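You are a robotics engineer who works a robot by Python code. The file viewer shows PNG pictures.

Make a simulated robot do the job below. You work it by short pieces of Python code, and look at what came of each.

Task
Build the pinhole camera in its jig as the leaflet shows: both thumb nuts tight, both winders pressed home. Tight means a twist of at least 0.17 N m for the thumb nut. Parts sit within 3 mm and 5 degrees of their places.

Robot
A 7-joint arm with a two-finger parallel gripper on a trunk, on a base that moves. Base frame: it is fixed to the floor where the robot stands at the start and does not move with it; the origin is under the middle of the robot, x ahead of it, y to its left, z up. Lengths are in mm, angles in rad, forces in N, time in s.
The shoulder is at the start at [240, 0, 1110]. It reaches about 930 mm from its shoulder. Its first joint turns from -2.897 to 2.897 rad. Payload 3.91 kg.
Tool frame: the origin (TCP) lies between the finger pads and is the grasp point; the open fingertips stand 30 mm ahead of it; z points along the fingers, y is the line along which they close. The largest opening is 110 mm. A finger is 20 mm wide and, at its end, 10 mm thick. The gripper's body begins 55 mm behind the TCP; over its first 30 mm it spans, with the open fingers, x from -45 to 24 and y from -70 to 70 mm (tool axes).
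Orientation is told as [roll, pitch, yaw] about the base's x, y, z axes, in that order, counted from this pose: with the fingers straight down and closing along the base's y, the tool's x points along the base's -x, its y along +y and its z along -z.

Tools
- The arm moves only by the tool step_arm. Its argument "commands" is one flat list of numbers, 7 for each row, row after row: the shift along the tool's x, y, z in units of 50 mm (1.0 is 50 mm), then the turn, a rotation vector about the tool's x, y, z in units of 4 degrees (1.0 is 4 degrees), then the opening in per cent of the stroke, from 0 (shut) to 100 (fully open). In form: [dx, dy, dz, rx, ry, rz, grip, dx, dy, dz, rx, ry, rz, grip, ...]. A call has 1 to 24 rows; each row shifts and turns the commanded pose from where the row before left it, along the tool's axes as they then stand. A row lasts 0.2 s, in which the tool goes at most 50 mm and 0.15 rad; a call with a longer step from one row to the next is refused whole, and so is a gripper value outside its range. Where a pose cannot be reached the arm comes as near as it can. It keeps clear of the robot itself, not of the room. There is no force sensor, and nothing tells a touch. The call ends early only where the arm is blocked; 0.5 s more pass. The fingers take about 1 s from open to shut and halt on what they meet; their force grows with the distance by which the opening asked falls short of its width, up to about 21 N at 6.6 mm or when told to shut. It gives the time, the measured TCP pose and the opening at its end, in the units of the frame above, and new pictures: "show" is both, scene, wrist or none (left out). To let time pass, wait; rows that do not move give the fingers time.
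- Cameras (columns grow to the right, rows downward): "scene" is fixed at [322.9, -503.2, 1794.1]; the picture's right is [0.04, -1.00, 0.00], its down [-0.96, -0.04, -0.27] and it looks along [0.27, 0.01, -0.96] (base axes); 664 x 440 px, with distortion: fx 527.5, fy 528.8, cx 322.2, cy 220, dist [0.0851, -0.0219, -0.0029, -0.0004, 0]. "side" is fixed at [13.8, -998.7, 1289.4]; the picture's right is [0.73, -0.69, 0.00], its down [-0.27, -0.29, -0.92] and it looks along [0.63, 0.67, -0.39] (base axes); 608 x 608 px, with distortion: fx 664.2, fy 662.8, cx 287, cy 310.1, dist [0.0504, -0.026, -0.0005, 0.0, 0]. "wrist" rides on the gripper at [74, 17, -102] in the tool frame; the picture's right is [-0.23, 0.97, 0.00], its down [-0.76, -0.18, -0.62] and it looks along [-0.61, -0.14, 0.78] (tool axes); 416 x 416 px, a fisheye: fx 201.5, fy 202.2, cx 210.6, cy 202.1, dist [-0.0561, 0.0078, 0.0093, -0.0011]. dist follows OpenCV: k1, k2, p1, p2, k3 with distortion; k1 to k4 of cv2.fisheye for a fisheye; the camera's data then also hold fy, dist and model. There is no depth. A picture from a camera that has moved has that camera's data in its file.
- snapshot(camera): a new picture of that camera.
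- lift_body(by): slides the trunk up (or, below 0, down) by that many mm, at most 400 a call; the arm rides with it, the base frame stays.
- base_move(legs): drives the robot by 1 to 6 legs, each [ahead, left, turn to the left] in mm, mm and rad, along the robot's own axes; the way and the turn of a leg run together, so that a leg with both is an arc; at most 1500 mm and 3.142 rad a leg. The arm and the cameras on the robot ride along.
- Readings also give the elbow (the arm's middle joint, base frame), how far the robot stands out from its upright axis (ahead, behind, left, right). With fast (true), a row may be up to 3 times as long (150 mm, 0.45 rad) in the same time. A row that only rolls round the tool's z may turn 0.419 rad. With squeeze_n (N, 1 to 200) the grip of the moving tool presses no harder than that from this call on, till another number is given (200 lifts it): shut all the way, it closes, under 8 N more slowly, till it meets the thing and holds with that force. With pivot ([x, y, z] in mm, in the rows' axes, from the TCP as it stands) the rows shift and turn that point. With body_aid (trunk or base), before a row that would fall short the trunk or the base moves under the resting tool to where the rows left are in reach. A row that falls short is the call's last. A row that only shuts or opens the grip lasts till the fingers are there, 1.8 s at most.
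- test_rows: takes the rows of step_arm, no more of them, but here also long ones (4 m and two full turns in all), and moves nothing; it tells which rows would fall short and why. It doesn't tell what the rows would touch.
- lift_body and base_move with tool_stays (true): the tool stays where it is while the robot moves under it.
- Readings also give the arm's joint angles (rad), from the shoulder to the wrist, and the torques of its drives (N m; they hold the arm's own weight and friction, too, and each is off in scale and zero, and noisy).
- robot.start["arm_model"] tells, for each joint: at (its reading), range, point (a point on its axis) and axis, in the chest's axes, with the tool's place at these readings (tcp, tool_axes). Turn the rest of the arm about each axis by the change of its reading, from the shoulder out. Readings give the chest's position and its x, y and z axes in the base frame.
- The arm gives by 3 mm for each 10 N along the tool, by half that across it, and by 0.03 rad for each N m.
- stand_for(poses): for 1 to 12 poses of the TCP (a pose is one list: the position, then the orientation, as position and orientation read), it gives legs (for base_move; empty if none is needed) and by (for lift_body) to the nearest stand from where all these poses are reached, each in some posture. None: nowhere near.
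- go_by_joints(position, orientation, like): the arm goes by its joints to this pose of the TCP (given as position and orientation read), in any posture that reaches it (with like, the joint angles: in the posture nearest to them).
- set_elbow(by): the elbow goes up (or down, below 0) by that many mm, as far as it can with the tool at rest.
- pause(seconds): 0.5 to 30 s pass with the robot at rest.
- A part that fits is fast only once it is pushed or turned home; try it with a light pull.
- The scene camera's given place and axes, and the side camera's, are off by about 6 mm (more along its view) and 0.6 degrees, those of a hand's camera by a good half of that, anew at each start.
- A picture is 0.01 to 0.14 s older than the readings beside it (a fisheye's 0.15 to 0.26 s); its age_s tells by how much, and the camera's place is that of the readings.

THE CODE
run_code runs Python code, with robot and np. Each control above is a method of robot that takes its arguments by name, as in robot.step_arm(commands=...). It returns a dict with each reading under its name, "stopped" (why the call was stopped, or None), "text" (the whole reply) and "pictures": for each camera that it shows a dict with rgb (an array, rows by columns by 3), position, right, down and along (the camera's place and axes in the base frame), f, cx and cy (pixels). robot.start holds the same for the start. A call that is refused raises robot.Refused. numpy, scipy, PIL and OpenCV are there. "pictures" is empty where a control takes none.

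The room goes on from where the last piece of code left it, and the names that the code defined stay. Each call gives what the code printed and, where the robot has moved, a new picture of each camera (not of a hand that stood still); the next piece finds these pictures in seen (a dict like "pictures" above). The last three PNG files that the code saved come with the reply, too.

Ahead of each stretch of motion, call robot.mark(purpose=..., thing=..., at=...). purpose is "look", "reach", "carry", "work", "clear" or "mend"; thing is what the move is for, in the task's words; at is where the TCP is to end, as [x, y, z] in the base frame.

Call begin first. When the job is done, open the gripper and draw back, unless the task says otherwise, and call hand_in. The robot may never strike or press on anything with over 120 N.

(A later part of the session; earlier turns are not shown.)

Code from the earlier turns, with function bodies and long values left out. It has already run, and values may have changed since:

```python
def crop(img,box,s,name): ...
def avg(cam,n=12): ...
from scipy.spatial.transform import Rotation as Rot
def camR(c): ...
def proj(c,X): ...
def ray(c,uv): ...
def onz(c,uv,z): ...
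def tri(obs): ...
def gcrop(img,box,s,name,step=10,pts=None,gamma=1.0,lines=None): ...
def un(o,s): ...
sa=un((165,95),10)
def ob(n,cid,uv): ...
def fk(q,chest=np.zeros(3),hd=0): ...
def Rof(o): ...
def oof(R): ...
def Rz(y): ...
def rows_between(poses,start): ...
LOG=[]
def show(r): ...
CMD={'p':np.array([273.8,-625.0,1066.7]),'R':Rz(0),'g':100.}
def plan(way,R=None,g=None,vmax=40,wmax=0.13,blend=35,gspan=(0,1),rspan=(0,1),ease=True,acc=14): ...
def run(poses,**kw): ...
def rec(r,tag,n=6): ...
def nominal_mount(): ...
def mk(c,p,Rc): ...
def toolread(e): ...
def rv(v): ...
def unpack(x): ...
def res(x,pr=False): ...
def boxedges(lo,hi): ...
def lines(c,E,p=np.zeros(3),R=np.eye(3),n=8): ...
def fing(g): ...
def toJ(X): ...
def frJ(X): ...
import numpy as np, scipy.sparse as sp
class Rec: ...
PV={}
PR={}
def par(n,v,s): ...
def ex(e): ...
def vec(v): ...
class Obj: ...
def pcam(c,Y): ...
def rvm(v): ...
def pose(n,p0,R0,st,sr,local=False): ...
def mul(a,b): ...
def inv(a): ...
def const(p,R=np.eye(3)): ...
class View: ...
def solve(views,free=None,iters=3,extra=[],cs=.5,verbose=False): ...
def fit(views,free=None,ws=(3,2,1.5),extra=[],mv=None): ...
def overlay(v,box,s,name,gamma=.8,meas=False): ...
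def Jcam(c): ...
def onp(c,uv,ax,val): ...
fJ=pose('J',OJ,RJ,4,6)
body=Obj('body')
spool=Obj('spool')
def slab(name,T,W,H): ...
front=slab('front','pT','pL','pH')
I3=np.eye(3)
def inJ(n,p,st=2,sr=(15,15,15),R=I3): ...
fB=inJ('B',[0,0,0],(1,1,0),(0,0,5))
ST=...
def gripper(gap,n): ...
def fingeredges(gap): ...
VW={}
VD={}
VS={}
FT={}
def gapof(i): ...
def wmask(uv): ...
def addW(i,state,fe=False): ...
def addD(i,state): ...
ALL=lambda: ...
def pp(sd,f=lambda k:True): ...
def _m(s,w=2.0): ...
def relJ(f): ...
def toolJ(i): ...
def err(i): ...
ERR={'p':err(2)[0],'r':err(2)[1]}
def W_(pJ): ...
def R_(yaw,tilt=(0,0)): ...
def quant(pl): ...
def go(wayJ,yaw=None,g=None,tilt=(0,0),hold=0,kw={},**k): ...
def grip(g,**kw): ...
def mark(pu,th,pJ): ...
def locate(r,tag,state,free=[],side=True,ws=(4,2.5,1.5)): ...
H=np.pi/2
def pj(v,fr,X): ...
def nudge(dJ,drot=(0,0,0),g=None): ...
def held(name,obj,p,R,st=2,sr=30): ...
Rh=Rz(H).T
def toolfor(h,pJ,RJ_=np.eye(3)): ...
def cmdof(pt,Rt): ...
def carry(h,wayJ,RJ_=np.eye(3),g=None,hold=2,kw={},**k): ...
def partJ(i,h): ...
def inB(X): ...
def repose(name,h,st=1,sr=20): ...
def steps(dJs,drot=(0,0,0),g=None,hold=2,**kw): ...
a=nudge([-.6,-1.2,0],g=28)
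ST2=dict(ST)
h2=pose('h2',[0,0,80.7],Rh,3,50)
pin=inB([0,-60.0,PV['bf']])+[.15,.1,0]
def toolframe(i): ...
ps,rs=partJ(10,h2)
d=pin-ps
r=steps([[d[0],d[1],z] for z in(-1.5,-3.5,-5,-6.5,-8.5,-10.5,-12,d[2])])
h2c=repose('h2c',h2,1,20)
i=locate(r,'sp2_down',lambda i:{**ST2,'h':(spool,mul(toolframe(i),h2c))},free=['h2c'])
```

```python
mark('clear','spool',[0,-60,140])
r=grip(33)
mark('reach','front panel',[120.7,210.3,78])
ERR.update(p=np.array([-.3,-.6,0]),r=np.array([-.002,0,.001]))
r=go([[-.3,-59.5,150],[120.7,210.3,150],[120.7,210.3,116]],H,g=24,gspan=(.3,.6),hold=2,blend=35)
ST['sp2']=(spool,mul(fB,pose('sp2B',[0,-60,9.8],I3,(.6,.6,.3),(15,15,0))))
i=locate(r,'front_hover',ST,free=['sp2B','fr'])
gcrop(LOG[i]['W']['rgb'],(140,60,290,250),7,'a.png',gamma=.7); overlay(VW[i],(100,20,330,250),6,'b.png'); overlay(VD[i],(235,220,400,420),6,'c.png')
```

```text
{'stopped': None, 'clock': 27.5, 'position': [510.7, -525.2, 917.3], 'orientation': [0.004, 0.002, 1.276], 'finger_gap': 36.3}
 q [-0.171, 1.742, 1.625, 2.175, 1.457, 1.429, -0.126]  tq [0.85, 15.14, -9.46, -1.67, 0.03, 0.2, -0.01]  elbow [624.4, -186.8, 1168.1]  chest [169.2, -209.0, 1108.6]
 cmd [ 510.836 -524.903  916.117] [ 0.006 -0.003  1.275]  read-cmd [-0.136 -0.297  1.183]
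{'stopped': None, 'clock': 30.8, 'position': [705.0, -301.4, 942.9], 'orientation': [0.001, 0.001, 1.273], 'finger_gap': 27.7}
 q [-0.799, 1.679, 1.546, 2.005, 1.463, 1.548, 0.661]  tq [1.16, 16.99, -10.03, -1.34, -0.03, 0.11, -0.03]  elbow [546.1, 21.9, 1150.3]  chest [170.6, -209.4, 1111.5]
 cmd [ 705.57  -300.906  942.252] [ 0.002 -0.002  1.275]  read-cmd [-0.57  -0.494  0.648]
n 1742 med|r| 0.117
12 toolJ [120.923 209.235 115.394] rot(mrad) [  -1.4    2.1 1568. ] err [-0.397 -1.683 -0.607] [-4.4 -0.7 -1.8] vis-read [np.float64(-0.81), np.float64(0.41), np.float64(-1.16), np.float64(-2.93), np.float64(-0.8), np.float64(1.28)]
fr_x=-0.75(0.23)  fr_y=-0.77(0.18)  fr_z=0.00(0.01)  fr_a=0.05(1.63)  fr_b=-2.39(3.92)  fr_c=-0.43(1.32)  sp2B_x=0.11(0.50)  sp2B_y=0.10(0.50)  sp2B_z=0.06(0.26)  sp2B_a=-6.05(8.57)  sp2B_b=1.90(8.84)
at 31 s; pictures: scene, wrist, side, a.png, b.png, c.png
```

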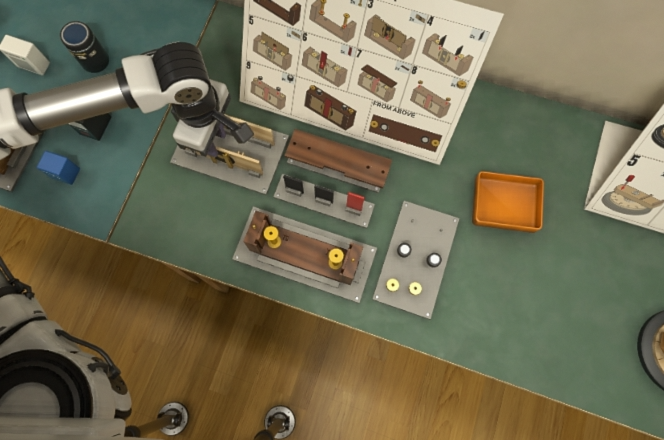

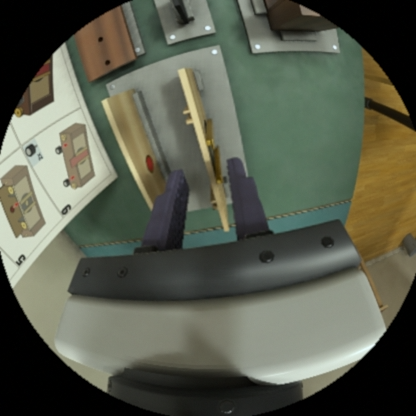

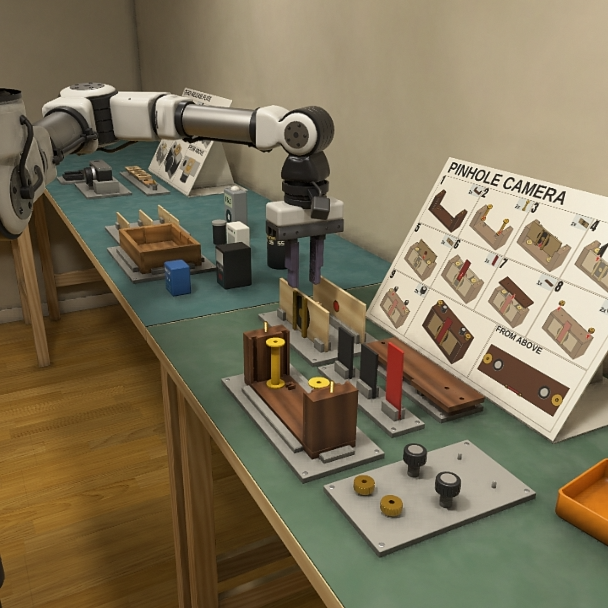

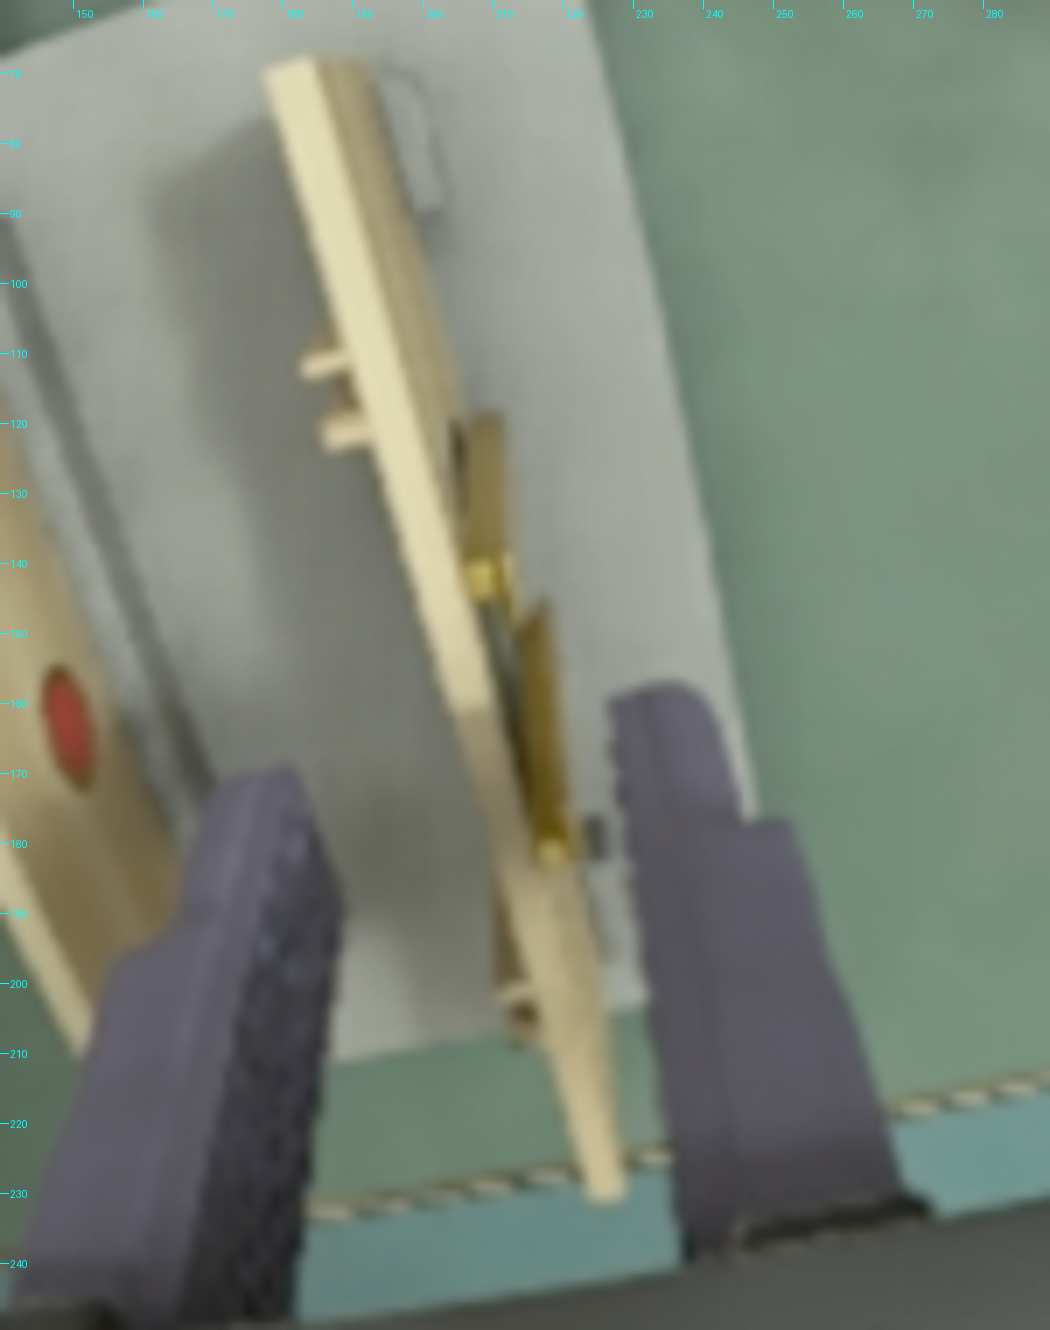

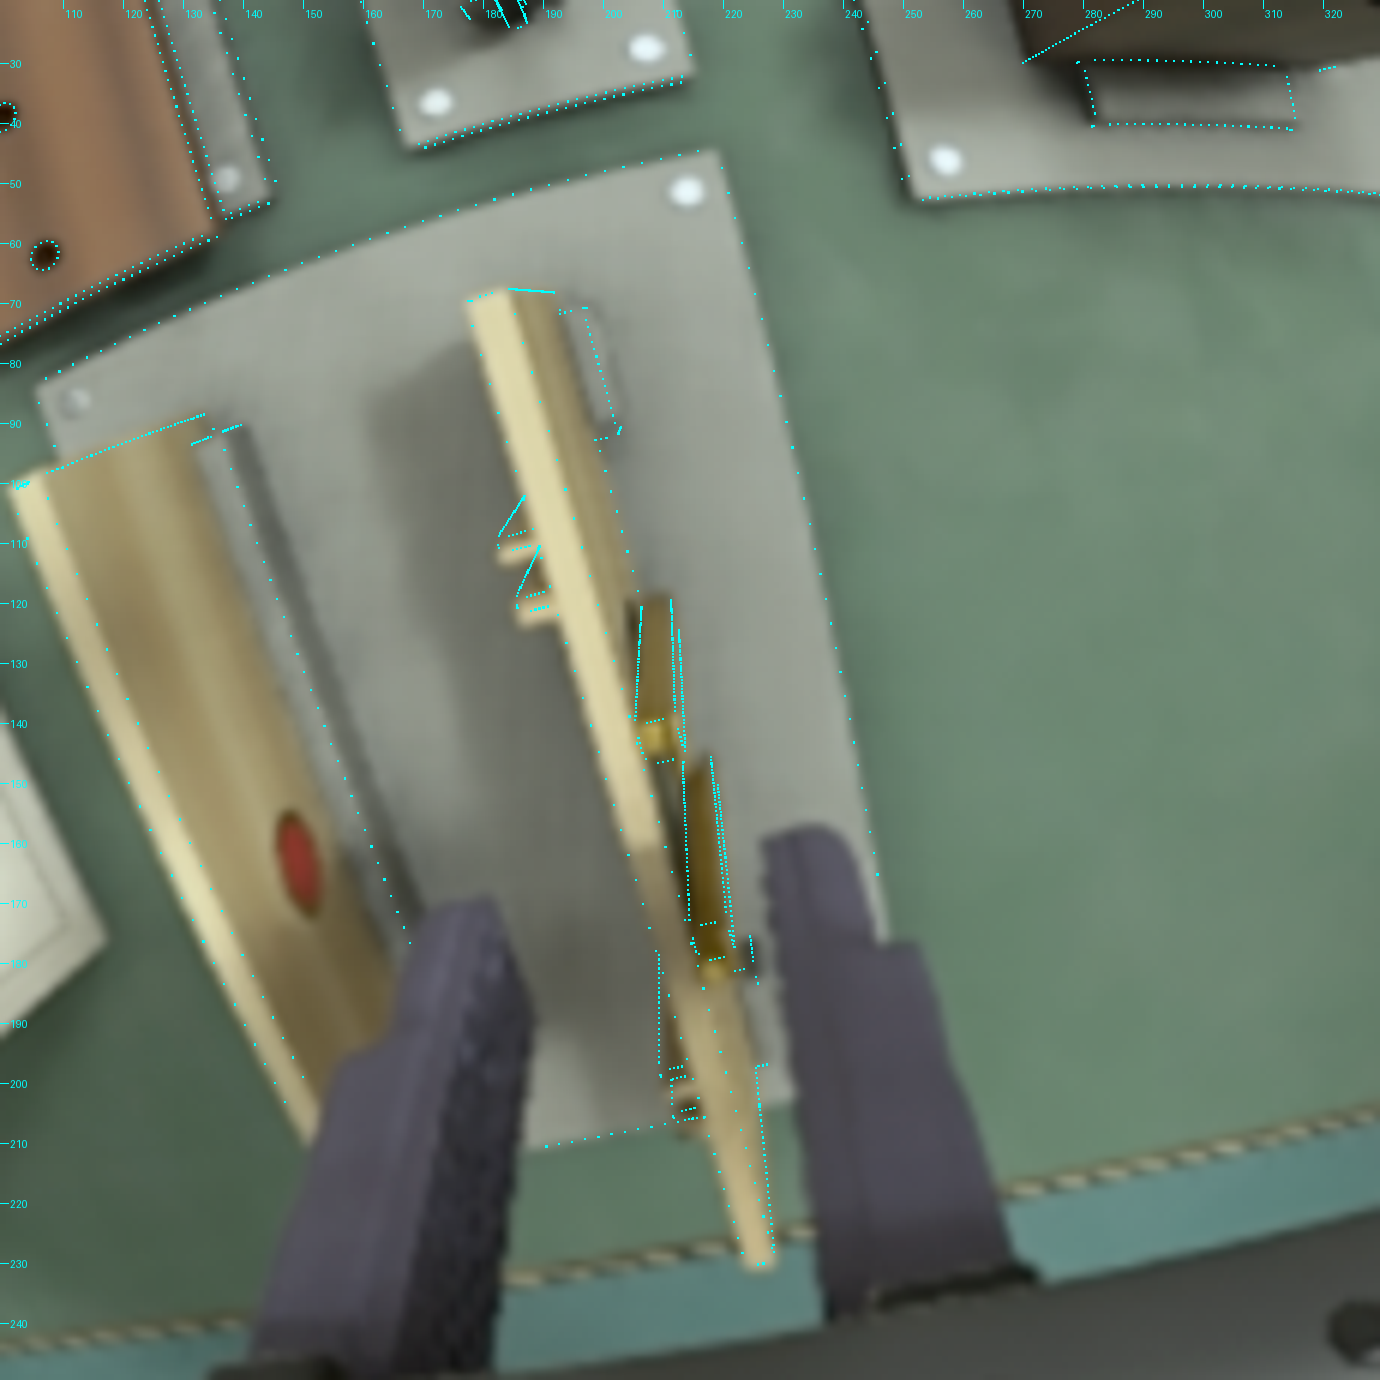

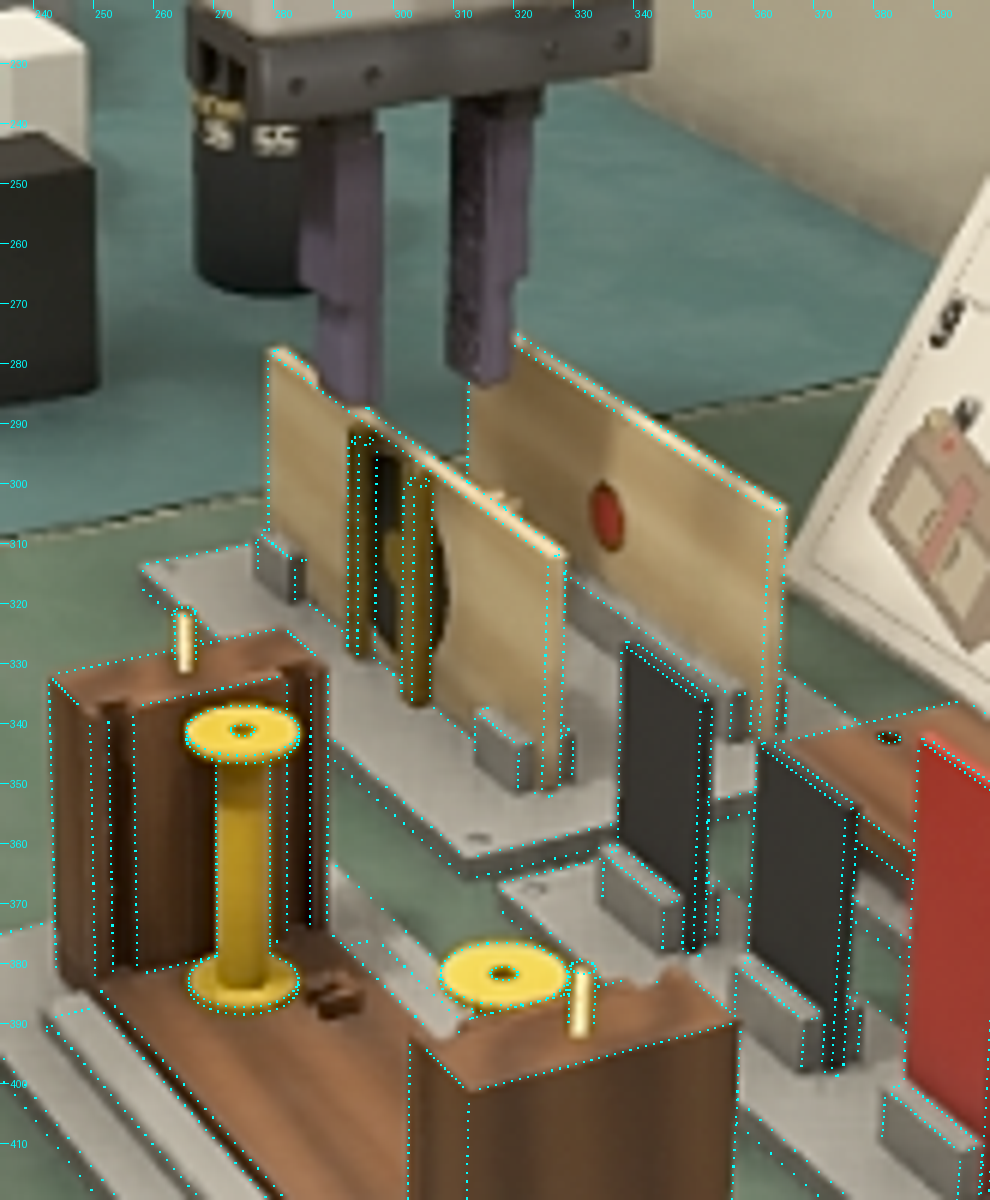

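```python
def camin(v,fr):
    p,R=mul(inv(fr),v.cam)(PV); return mk(v.pic,p,R)
Wb,_=avg('wrist',40); 
for i in (9,10,12):
    VD[i].objs=[o for o in VD[i].objs]
del VW[7],VD[7],VW[11],VD[11]
sd=fit(ALL(),ws=(1.5,)); pp(sd,lambda k:k[:2] in('B_','M_','J_','fr','pL','pT','pH','bu','bv','bi','bf','pv','bk'))
ff=ST['front'][1]; c=camin(VW[12],ff); cd=camin(VD[0],ff); cs_=camin(VS[0],ff)
wa=un((140,60),7)
for z in(63,65,67):
    print(z,[onp(c,wa(*p),2,z)[:2].round(1) for p in [(467,563),(497,560),(497,597),(511,553),(524,620),(540,865),(566,862),(540,838),(303,367),(323,437),(500,995),(513,1040)]])
    print('  S',[onp(cs_,sa(*p),2,z)[:2].round(1) for p in [(428,540),(607,600),(297,428),(341,440),(738,572),(780,585)]])
print(tri([(c,wa(310,365)),(cs_,sa(781,582))]),tri([(c,wa(330,436)),(cs_,sa(738,570))]),tri([(c,wa(482,580)),(cs_,sa(607,600))]),tri([(c,wa(552,853)),(cs_,sa(428,540))]))
gcrop(Wb['rgb'],(175,100,235,215),12,'a.png',gamma=.7,step=5)
```

```text
n 12839 med|r| 0.108
bu=29.46(0.04)  bv=99.67(0.13)  bi=76.31(0.12)  bf=9.83(0.10)  pv=59.99(0.13)  pL=80.24(0.17)  pT=2.52(0.04)  pH=67.48(0.17)  J_x=-0.09(0.41)  J_y=-0.16(0.49)  J_z=-0.56(0.59)  J_a=1.83(1.45)  J_b=0.99(1.29)  J_c=2.31(1.31)  M_x=-0.85(0.40)  M_y=3.15(0.18)  M_z=4.13(0.46)  M_a=-4.57(1.21)  M_b=0.50(1.53)  M_c=5.02(1.30)  B_x=0.27(0.06)  B_y=0.29(0.09)  B_c=-2.51(0.50)  fr_x=-0.51(0.23)  fr_y=-0.45(0.30)  fr_z=0.00(0.01)  fr_a=0.64(1.39)  fr_b=-3.22(3.00)  fr_c=-2.24(1.18)  bk_x=-0.26(0.32)  bk_y=-0.32(0.32)  bk_z=0.00(0.01)  bk_a=-0.69(1.70)  bk_b=-2.21(4.07)  bk_c=0.46(1.41)
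63 [array([ -3.2, -19.2]), array([ -6.6, -18.8]), array([ -5.5, -14.3]), array([ -8.3, -19.2]), array([ -7.9, -10.7]), array([-2.3, 22.7]), array([-5.6, 23. ]), array([-3.2, 18.7]), array([  8.2, -46.5]), array([  8.4, -38. ]), array([ 7.5, 41.8]), array([ 7.6, 50. ])]
  S [array([-5.7, 17.9]), array([ -5.7, -17.2]), array([ 6.8, 48.7]), array([ 7.3, 40.3]), array([  7.3, -37.8]), array([  7.5, -46. ])]
65 [array([ -3.4, -19.9]), array([ -6.8, -19.5]), array([ -5.7, -15.1]), array([ -8.5, -20. ]), array([ -8. , -11.6]), array([-2.5, 21.4]), array([-5.8, 21.7]), array([-3.4, 17.5]), array([  7.9, -46.9]), array([  8. , -38.5]), array([ 7.2, 40.3]), array([ 7.3, 48.4])]
  S [array([-6.3, 17.2]), array([ -6.4, -17.9]), array([ 6.1, 48. ]), array([ 6.6, 39.5]), array([  6.6, -38.4]), array([  6.8, -46.5])]
67 [array([ -3.6, -20.7]), array([ -6.9, -20.2]), array([ -5.9, -15.9]), array([ -8.6, -20.7]), array([ -8.2, -12.4]), array([-2.7, 20.1]), array([-6. , 20.4]), array([-3.6, 16.3]), array([  7.5, -47.2]), array([  7.7, -39. ]), array([ 6.8, 38.8]), array([ 6.9, 46.7])]
  S [array([-7. , 16.5]), array([ -7. , -18.5]), array([ 5.5, 47.2]), array([ 5.9, 38.8]), array([  6., -39.]), array([  6.1, -47.1])]
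(array([  6.61 , -47.261,  67.51 ]), [array([0.076, 0.063]), array([ 0.041, -0.008])]) (array([  7.408, -38.015,  63.886]), [array([0.085, 0.119]), array([0.064, 0.003])]) (array([ -3.971, -15.227,  57.882]), [array([ 0.008, -0.434]), array([-0.162, -0.124])]) (array([-5.627, 17.672, 66.702]), [array([ 0.944, -1.458]), array([-0.298, -0.789])])
at 31 s; pictures: a.png
```

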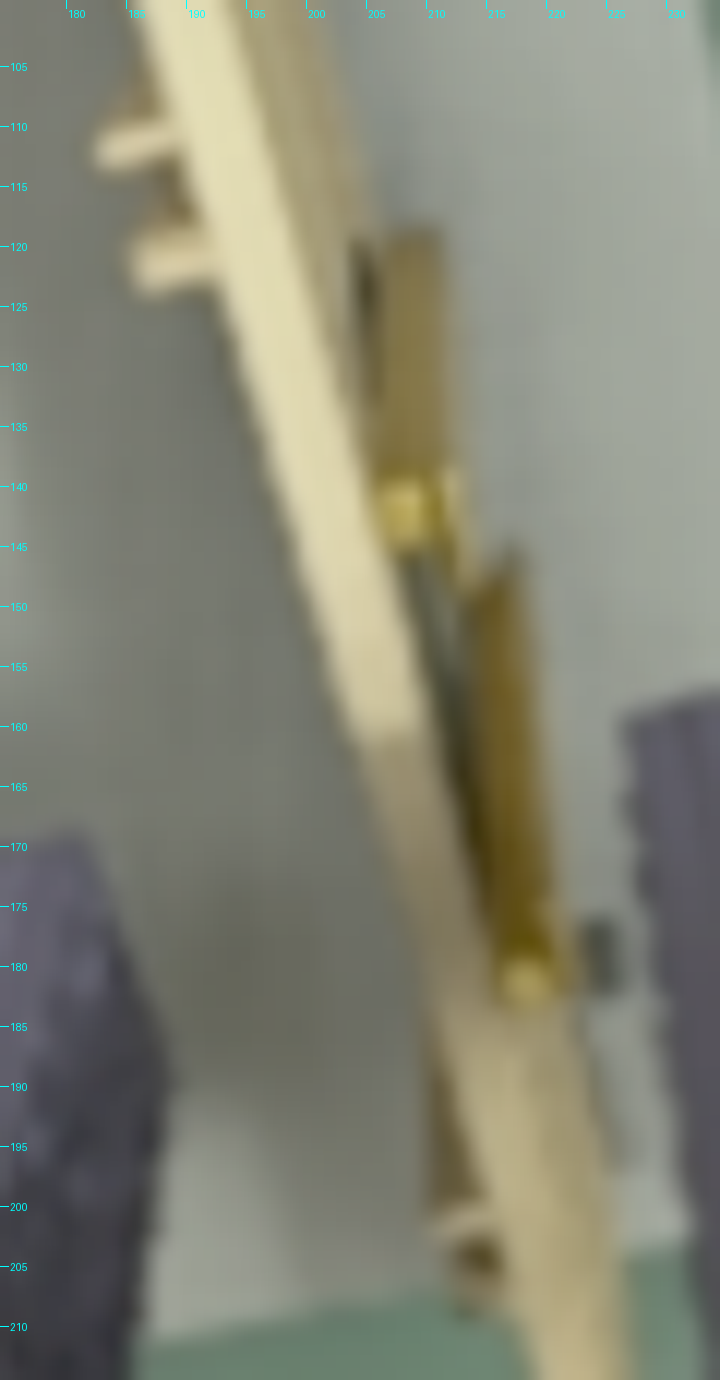

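```python
front.E=[e_ for e_ in front.E if e_['tag']!='!']; front.O=front.O[:1]
for sg in(1,-1):
    front.box(-6.3,'-pT',sg*15.9,sg*20.3,0,'pH',tag='!'); front.box(-8.3,-6.3,sg*12.3,sg*20.3,0,'pH',tag='!')
    for v in(39,47): front.box('pT',7.3,sg*v-1.2,sg*v+1.2,0,'pH',tag='!')
ERR.update(p=err(12)[0],r=err(12)[1]*.7)
pf,Rf=relJ(ff); print(pf,toolJ(12))
r=go([[pf[0]-.2,pf[1],77.5]],H-.002,hold=2,vmax=15,acc=6)
i=locate(r,'front_at',ST)
overlay(VW[i],(130,60,300,250),7,'b.png'); overlay(VD[i],(265,240,375,370),9,'c.png')
```

```text
[120.487 209.955   0.001] (array([121.144, 209.15 , 115.357]), array([-0.001,  0.003,  1.568]))
{'stopped': None, 'clock': 32.3, 'position': [705.1, -299.0, 905.9], 'orientation': [0.001, 0.001, 1.275], 'finger_gap': 26.4}
 q [-0.801, 1.616, 1.613, 2.009, 1.546, 1.515, 0.66]  tq [1.04, 16.55, -9.99, -0.9, -0.01, 0.09, -0.03]  elbow [545.3, 22.8, 1131.1]  chest [169.7, -209.8, 1116.4]
 cmd [ 704.948 -299.817  904.398] [ 0.002 -0.004  1.275]  read-cmd [0.152 0.817 1.502]
n 1733 med|r| 0.1
13 toolJ [121.32  210.524  78.347] rot(mrad) [   1.     2.8 1567.4] err [ 1.475 -1.577  0.516] [-4.9  1.6 -3. ] vis-read [np.float64(0.53), np.float64(-1.32), np.float64(0.0), np.float64(-2.12), np.float64(0.32), np.float64(-1.14)]
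at 32 s; pictures: scene, wrist, side, b.png, c.png
```

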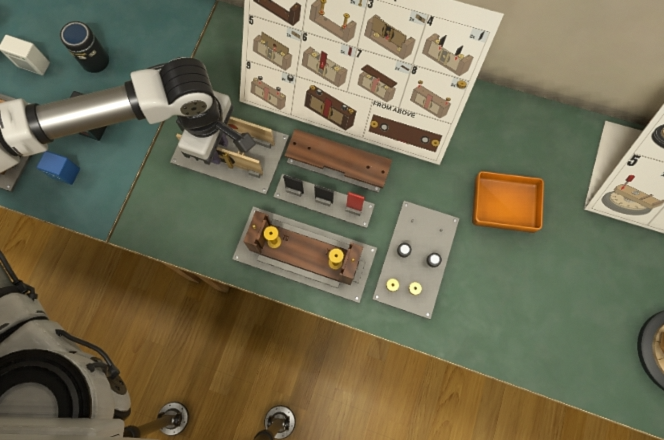

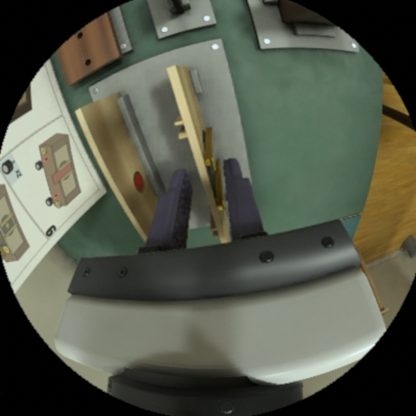

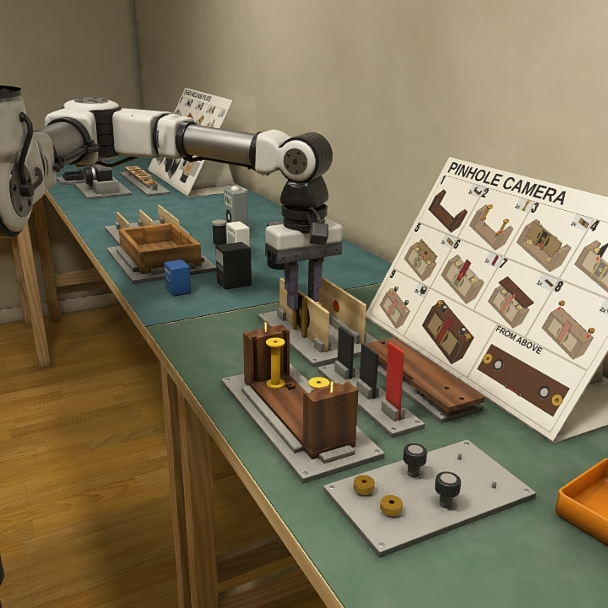

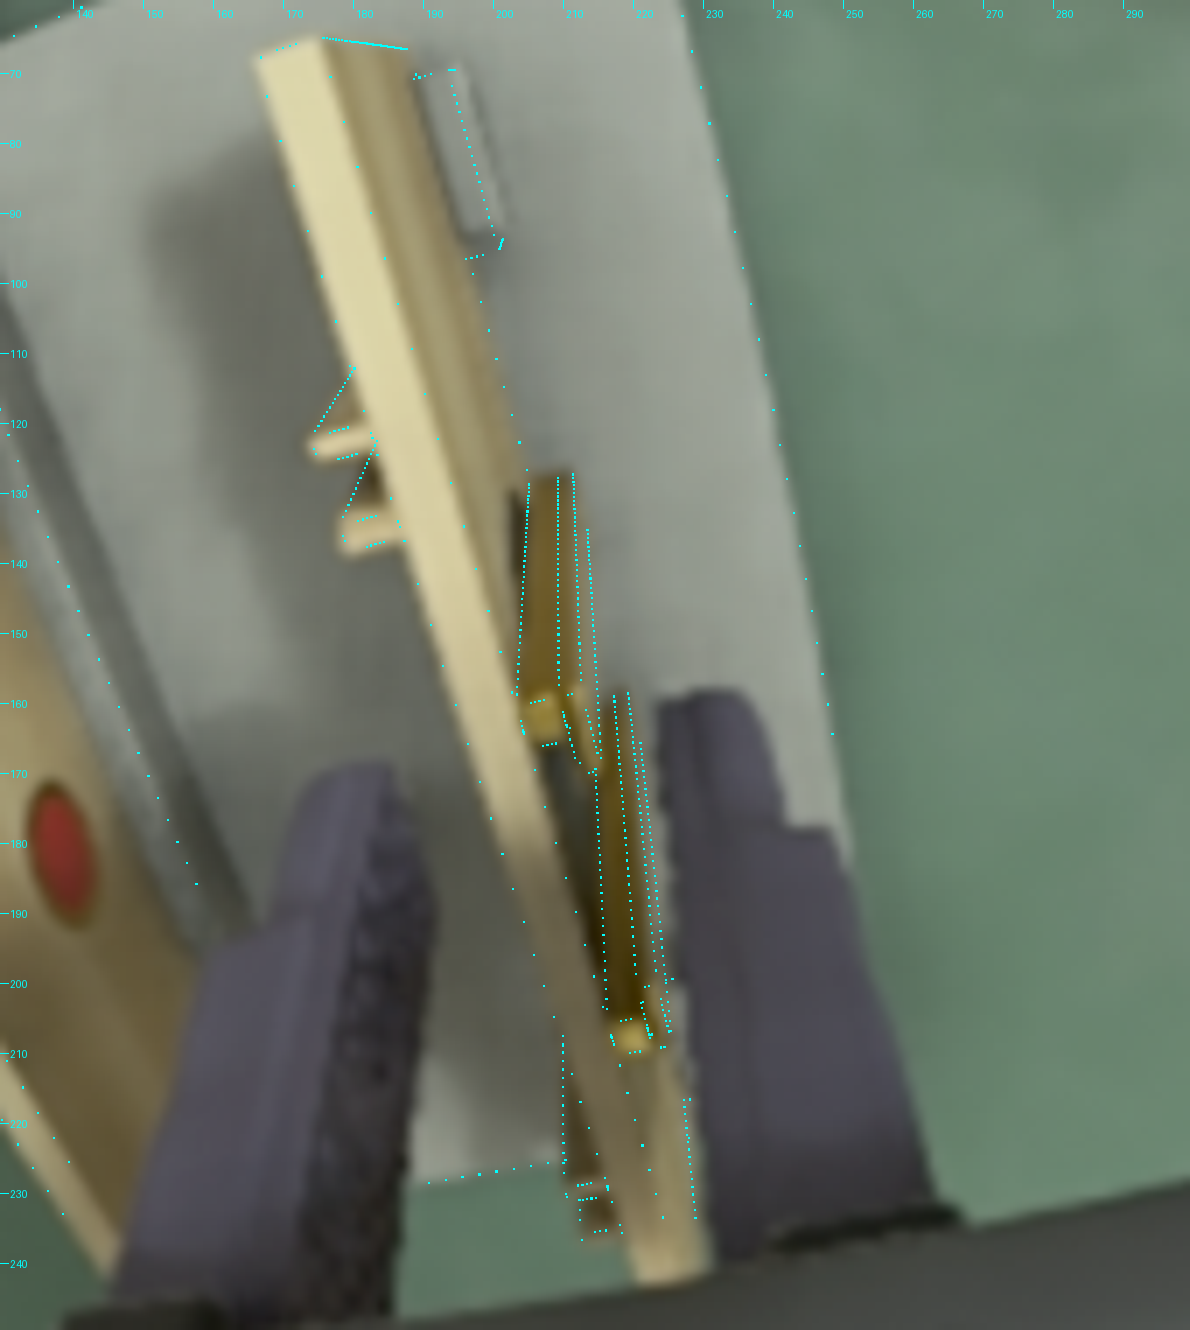

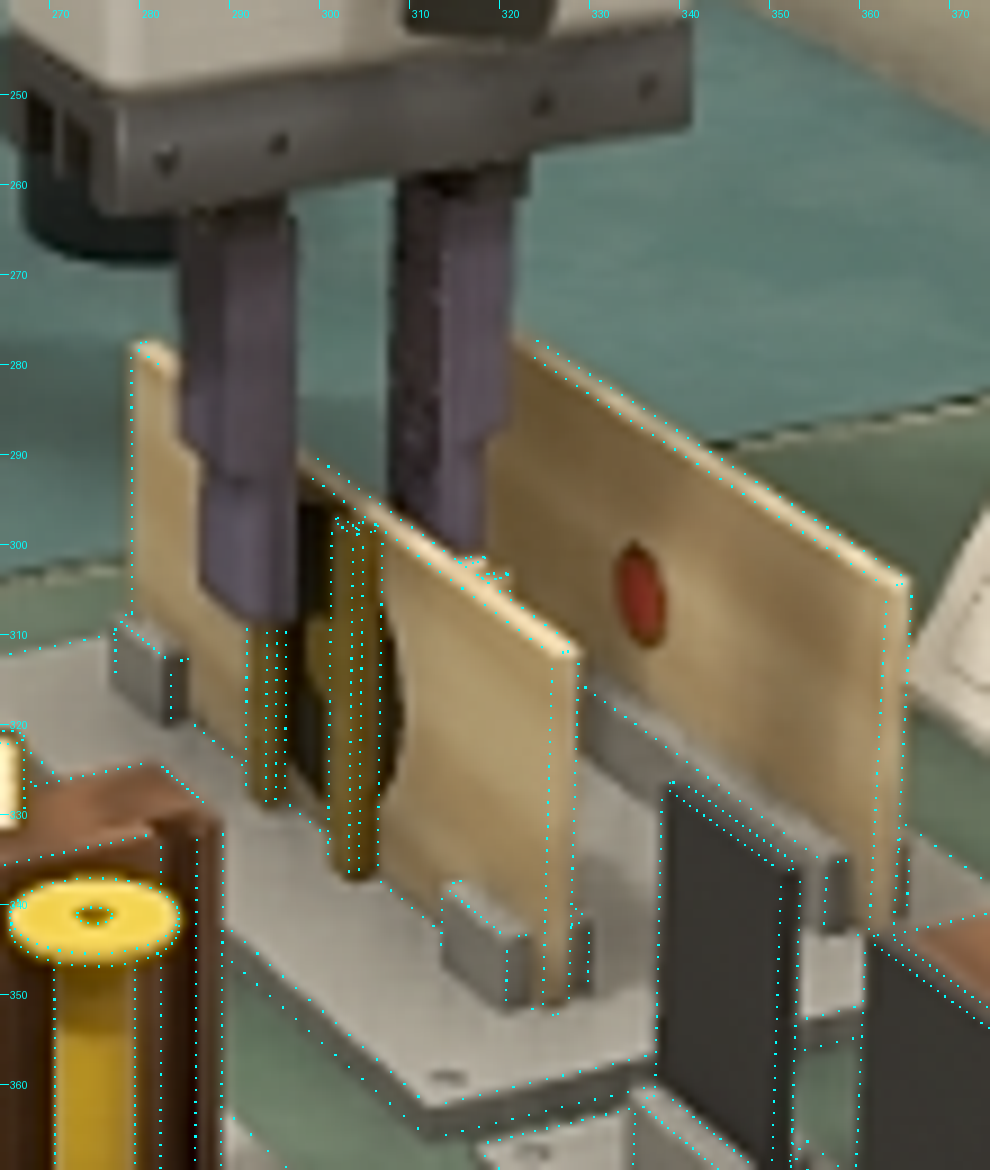

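```python
for e_ in body.E:
    rc=Rec(PV); X=e_['f'](rc,np.array([0.,1.]),np.array([300.,0,300]))
    if ('gi' in rc.used or 'go' in rc.used) and abs(X[0,2]-X[1,2])>20: e_['tag']=''
sd=fit(ALL(),free={'gi','go'},ws=(1.5,1.5)); pp(sd)
a=nudge([-.9,-.5,0],g=18); r=run([a,(a[0],a[1],0)],squeeze_n=200)
gu=(PV['gi']+PV['go'])/2; tgt=inB([-gu,0,PV['bf']]); print(tgt)
mark('carry','front panel',[tgt[0],tgt[1],88])
ERR.update(p=np.array([0,-1.0,0]),r=np.array([-.003,.001,-.001]))
r=go([[120.4,210,184],[tgt[0],tgt[1],184],[tgt[0],tgt[1],164]],H-.002,hold=2,blend=30)
ST3=dict(ST); del ST3['front']
h3=pose('h3',[0,0,78.3],Rh,2,20)
i=locate(r,'front_over',lambda i:{**ST3,'h':(front,mul(toolframe(i),h3))},free=['h3'],ws=(4,3,2,1.5))
print('panel in J',partJ(i,h3))
overlay(VW[i],(130,30,300,250),6.4,'a.png'); overlay(VD[i],(225,260,375,420),8,'b.png')
```

```text
n 15398 med|r| 0.107
n 15409 med|r| 0.107
gi=19.80(0.05)  go=25.33(0.05)
{'stopped': None, 'clock': 33.0, 'position': [704.6, -298.2, 904.7], 'orientation': [-0.001, 0.001, 1.275], 'finger_gap': 4.4}
 q [-0.805, 1.616, 1.613, 2.016, 1.548, 1.513, 0.654]  tq [0.95, 16.2, -9.8, -0.35, -0.14, 0.26, -0.03]  elbow [543.1, 22.5, 1130.2]  chest [169.9, -209.8, 1116.4]
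 cmd [ 703.941 -300.034  904.399] [ 0.002 -0.004  1.275]  read-cmd [0.659 1.834 0.301]
[-22.291   0.347   9.831]
{'stopped': None, 'clock': 35.7, 'position': [506.6, -458.9, 991.9], 'orientation': [-0.001, -0.004, 1.274], 'finger_gap': 4.4}
 q [-0.387, 1.834, 1.433, 2.316, 1.283, 1.496, -0.068]  tq [0.69, 14.07, -8.89, -2.48, -0.01, 0.13, -0.01]  elbow [600.4, -112.5, 1214.6]  chest [171.5, -210.9, 1116.8]
 cmd [ 507.95  -459.84   990.474] [ 0.001 -0.005  1.275]  read-cmd [-1.35   0.94   1.426]
n 2060 med|r| 0.104
14 toolJ [-22.633   1.544 165.262] rot(mrad) [  -0.5   -2.1 1569.8] err [0.023 0.242 1.264] [-1.1 -0.1  0. ] vis-read [np.float64(0.05), np.float64(-0.13), np.float64(0.82), np.float64(-1.02), np.float64(0.16), np.float64(-0.89)]
h3_x=0.31(0.13)  h3_y=-0.39(0.14)  h3_z=0.99(0.26)  h3_a=3.67(2.13)  h3_b=-5.49(1.98)  h3_c=1.16(1.30)
panel in J (array([-22.209,   1.407,  85.971]), array([ 7.6, -4.1, -2.1]))
at 36 s; pictures: scene, wrist, side, a.png, b.png
```

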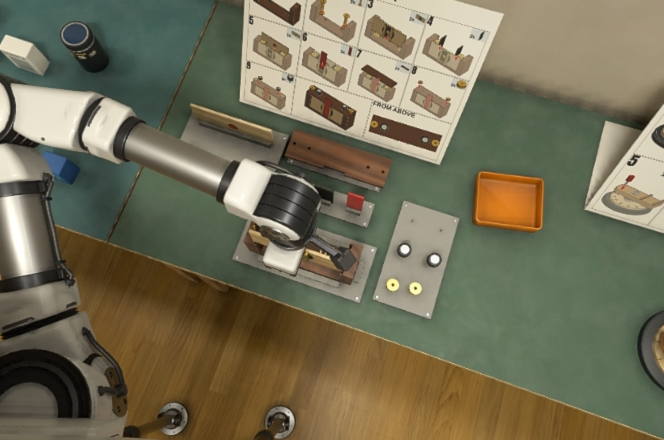

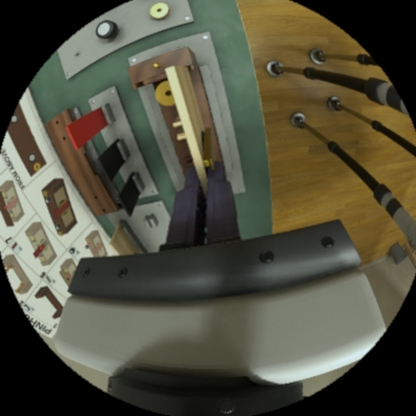

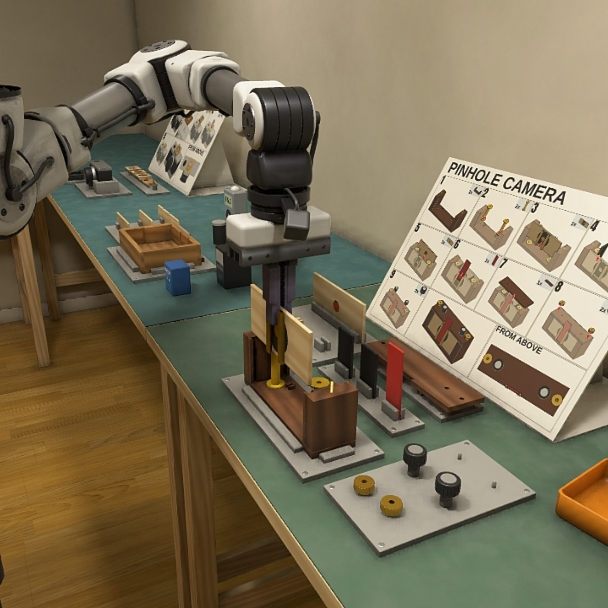

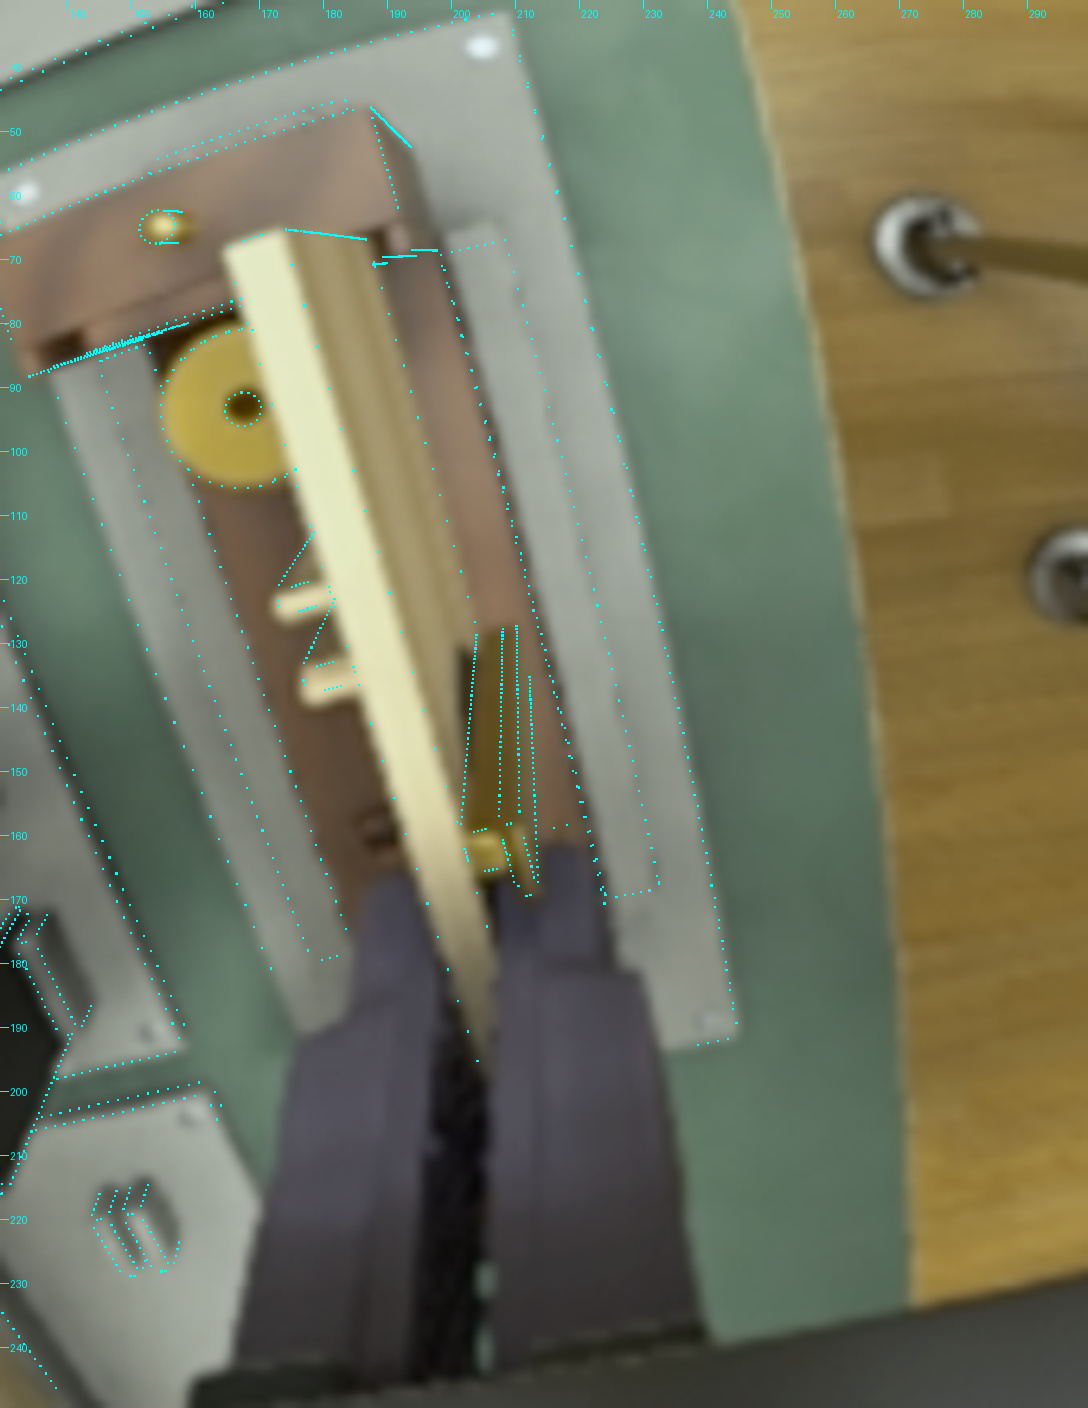

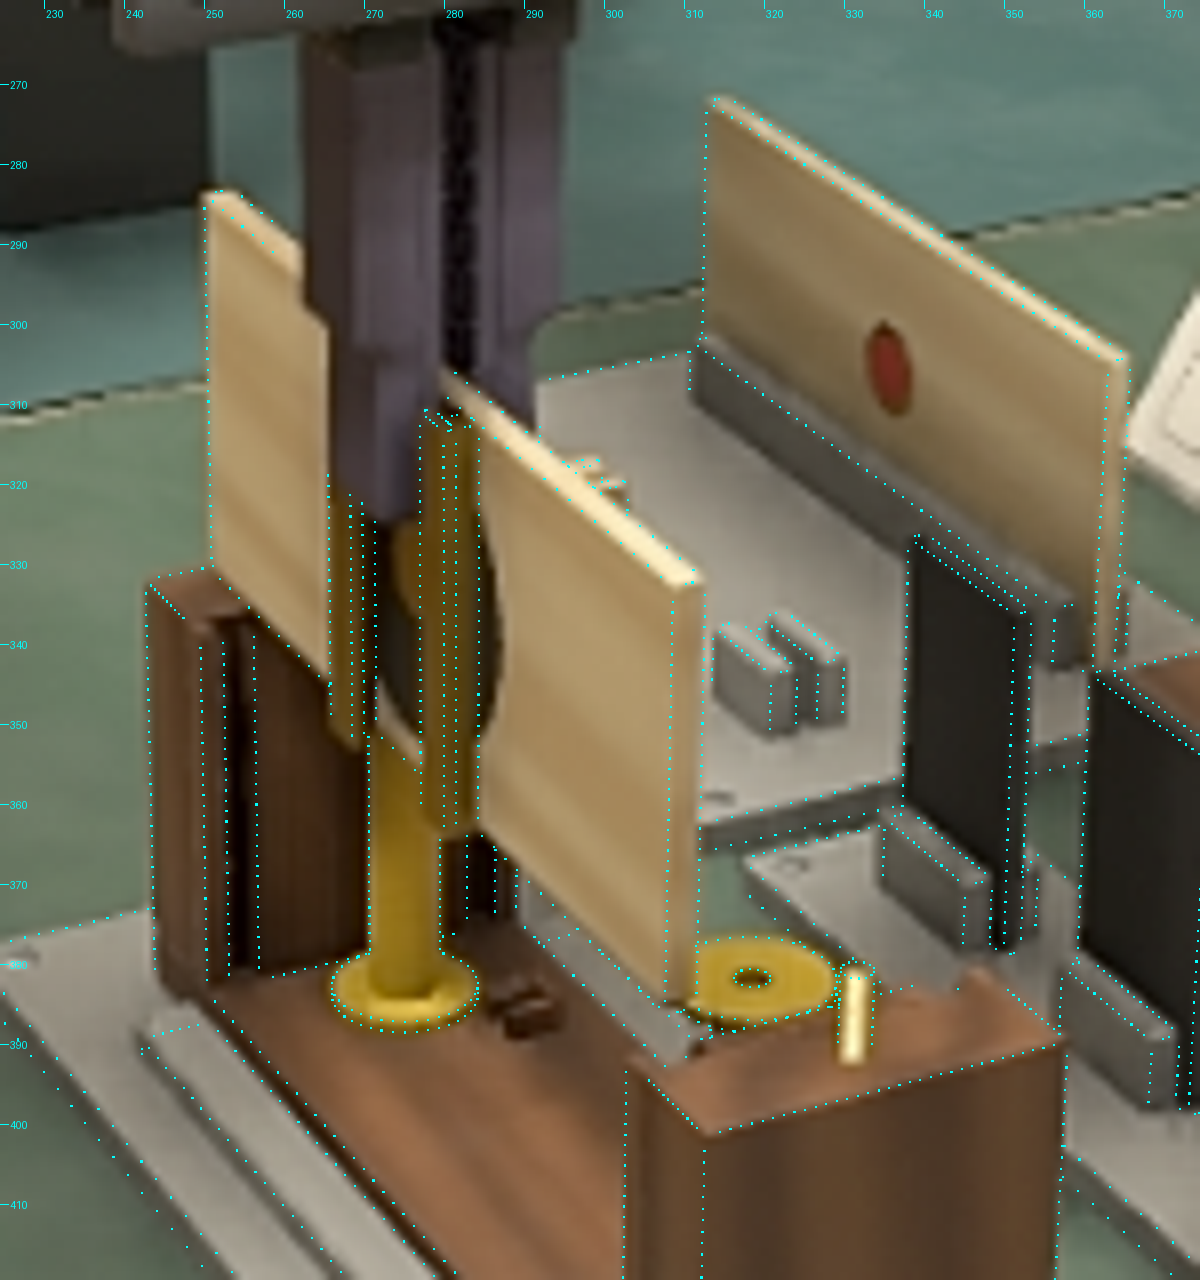

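```python
def correct(i,h,pJ,RJ_,zs,hold=2,g=None,frac=None,**kw):
    """relative move: put held part at pJ (x,y) with RJ_, stepping through heights zs"""
    ep,er=err(i); pl=[]
    for k,z in enumerate(zs):
        pt,Rt=toolfor(h,[pJ[0],pJ[1],z],RJ_); p,R=fJ(PV)
        pl.append((p+R@pt-ep,Rot.from_rotvec(-er).as_matrix()@R@Rt,CMD['g'] if g is None else g))
    return run(pl+[pl[-1]]*hold,**kw)
RB=relJ(fB)[1]
r=correct(14,h3,tgt,RB,[84,82,80,78.5,77,75.5,74])
h3b=repose('h3b',h3,.5,8)
i=locate(r,'front_in',lambda i:{**ST3,'h':(front,mul(toolframe(i),h3b))},free=['h3b'])
print('panel in J',partJ(i,h3b))
overlay(VW[i],(130,30,250,150),10,'a.png'); overlay(VD[i],(225,260,375,420),8,'b.png')
```

```text
{'stopped': None, 'clock': 37.6, 'position': [509.8, -459.9, 978.9], 'orientation': [0.009, 0.006, 1.275], 'finger_gap': 4.4}
 q [-0.387, 1.817, 1.464, 2.318, 1.312, 1.475, -0.066]  tq [1.31, 13.58, -9.06, -2.74, 0.09, 0.01, -0.04]  elbow [605.6, -110.0, 1209.5]  chest [171.6, -210.8, 1116.7]
 cmd [ 508.042 -460.326  978.5  ] [0.006 0.003 1.274]  read-cmd [1.758 0.426 0.4  ]
n 1996 med|r| 0.116
15 toolJ [-21.706   0.8   152.605] rot(mrad) [   8.9    4.2 1569.3] err [ 0.588 -0.23   0.58 ] [ 1.6  4.5 -0.1] vis-read [np.float64(0.21), np.float64(-1.09), np.float64(1.0), np.float64(3.45), np.float64(2.17), np.float64(-1.47)]
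h3b_x=0.38(0.16)  h3b_y=-0.32(0.16)  h3b_z=-0.58(0.22)  h3b_a=6.28(2.51)  h3b_b=5.60(2.25)  h3b_c=-0.15(1.32)
panel in J (array([-21.699,  -0.215,  73.894]), array([-4.3, -1.1, -2.5]))
at 38 s; pictures: scene, wrist, side, a.png, b.png
```

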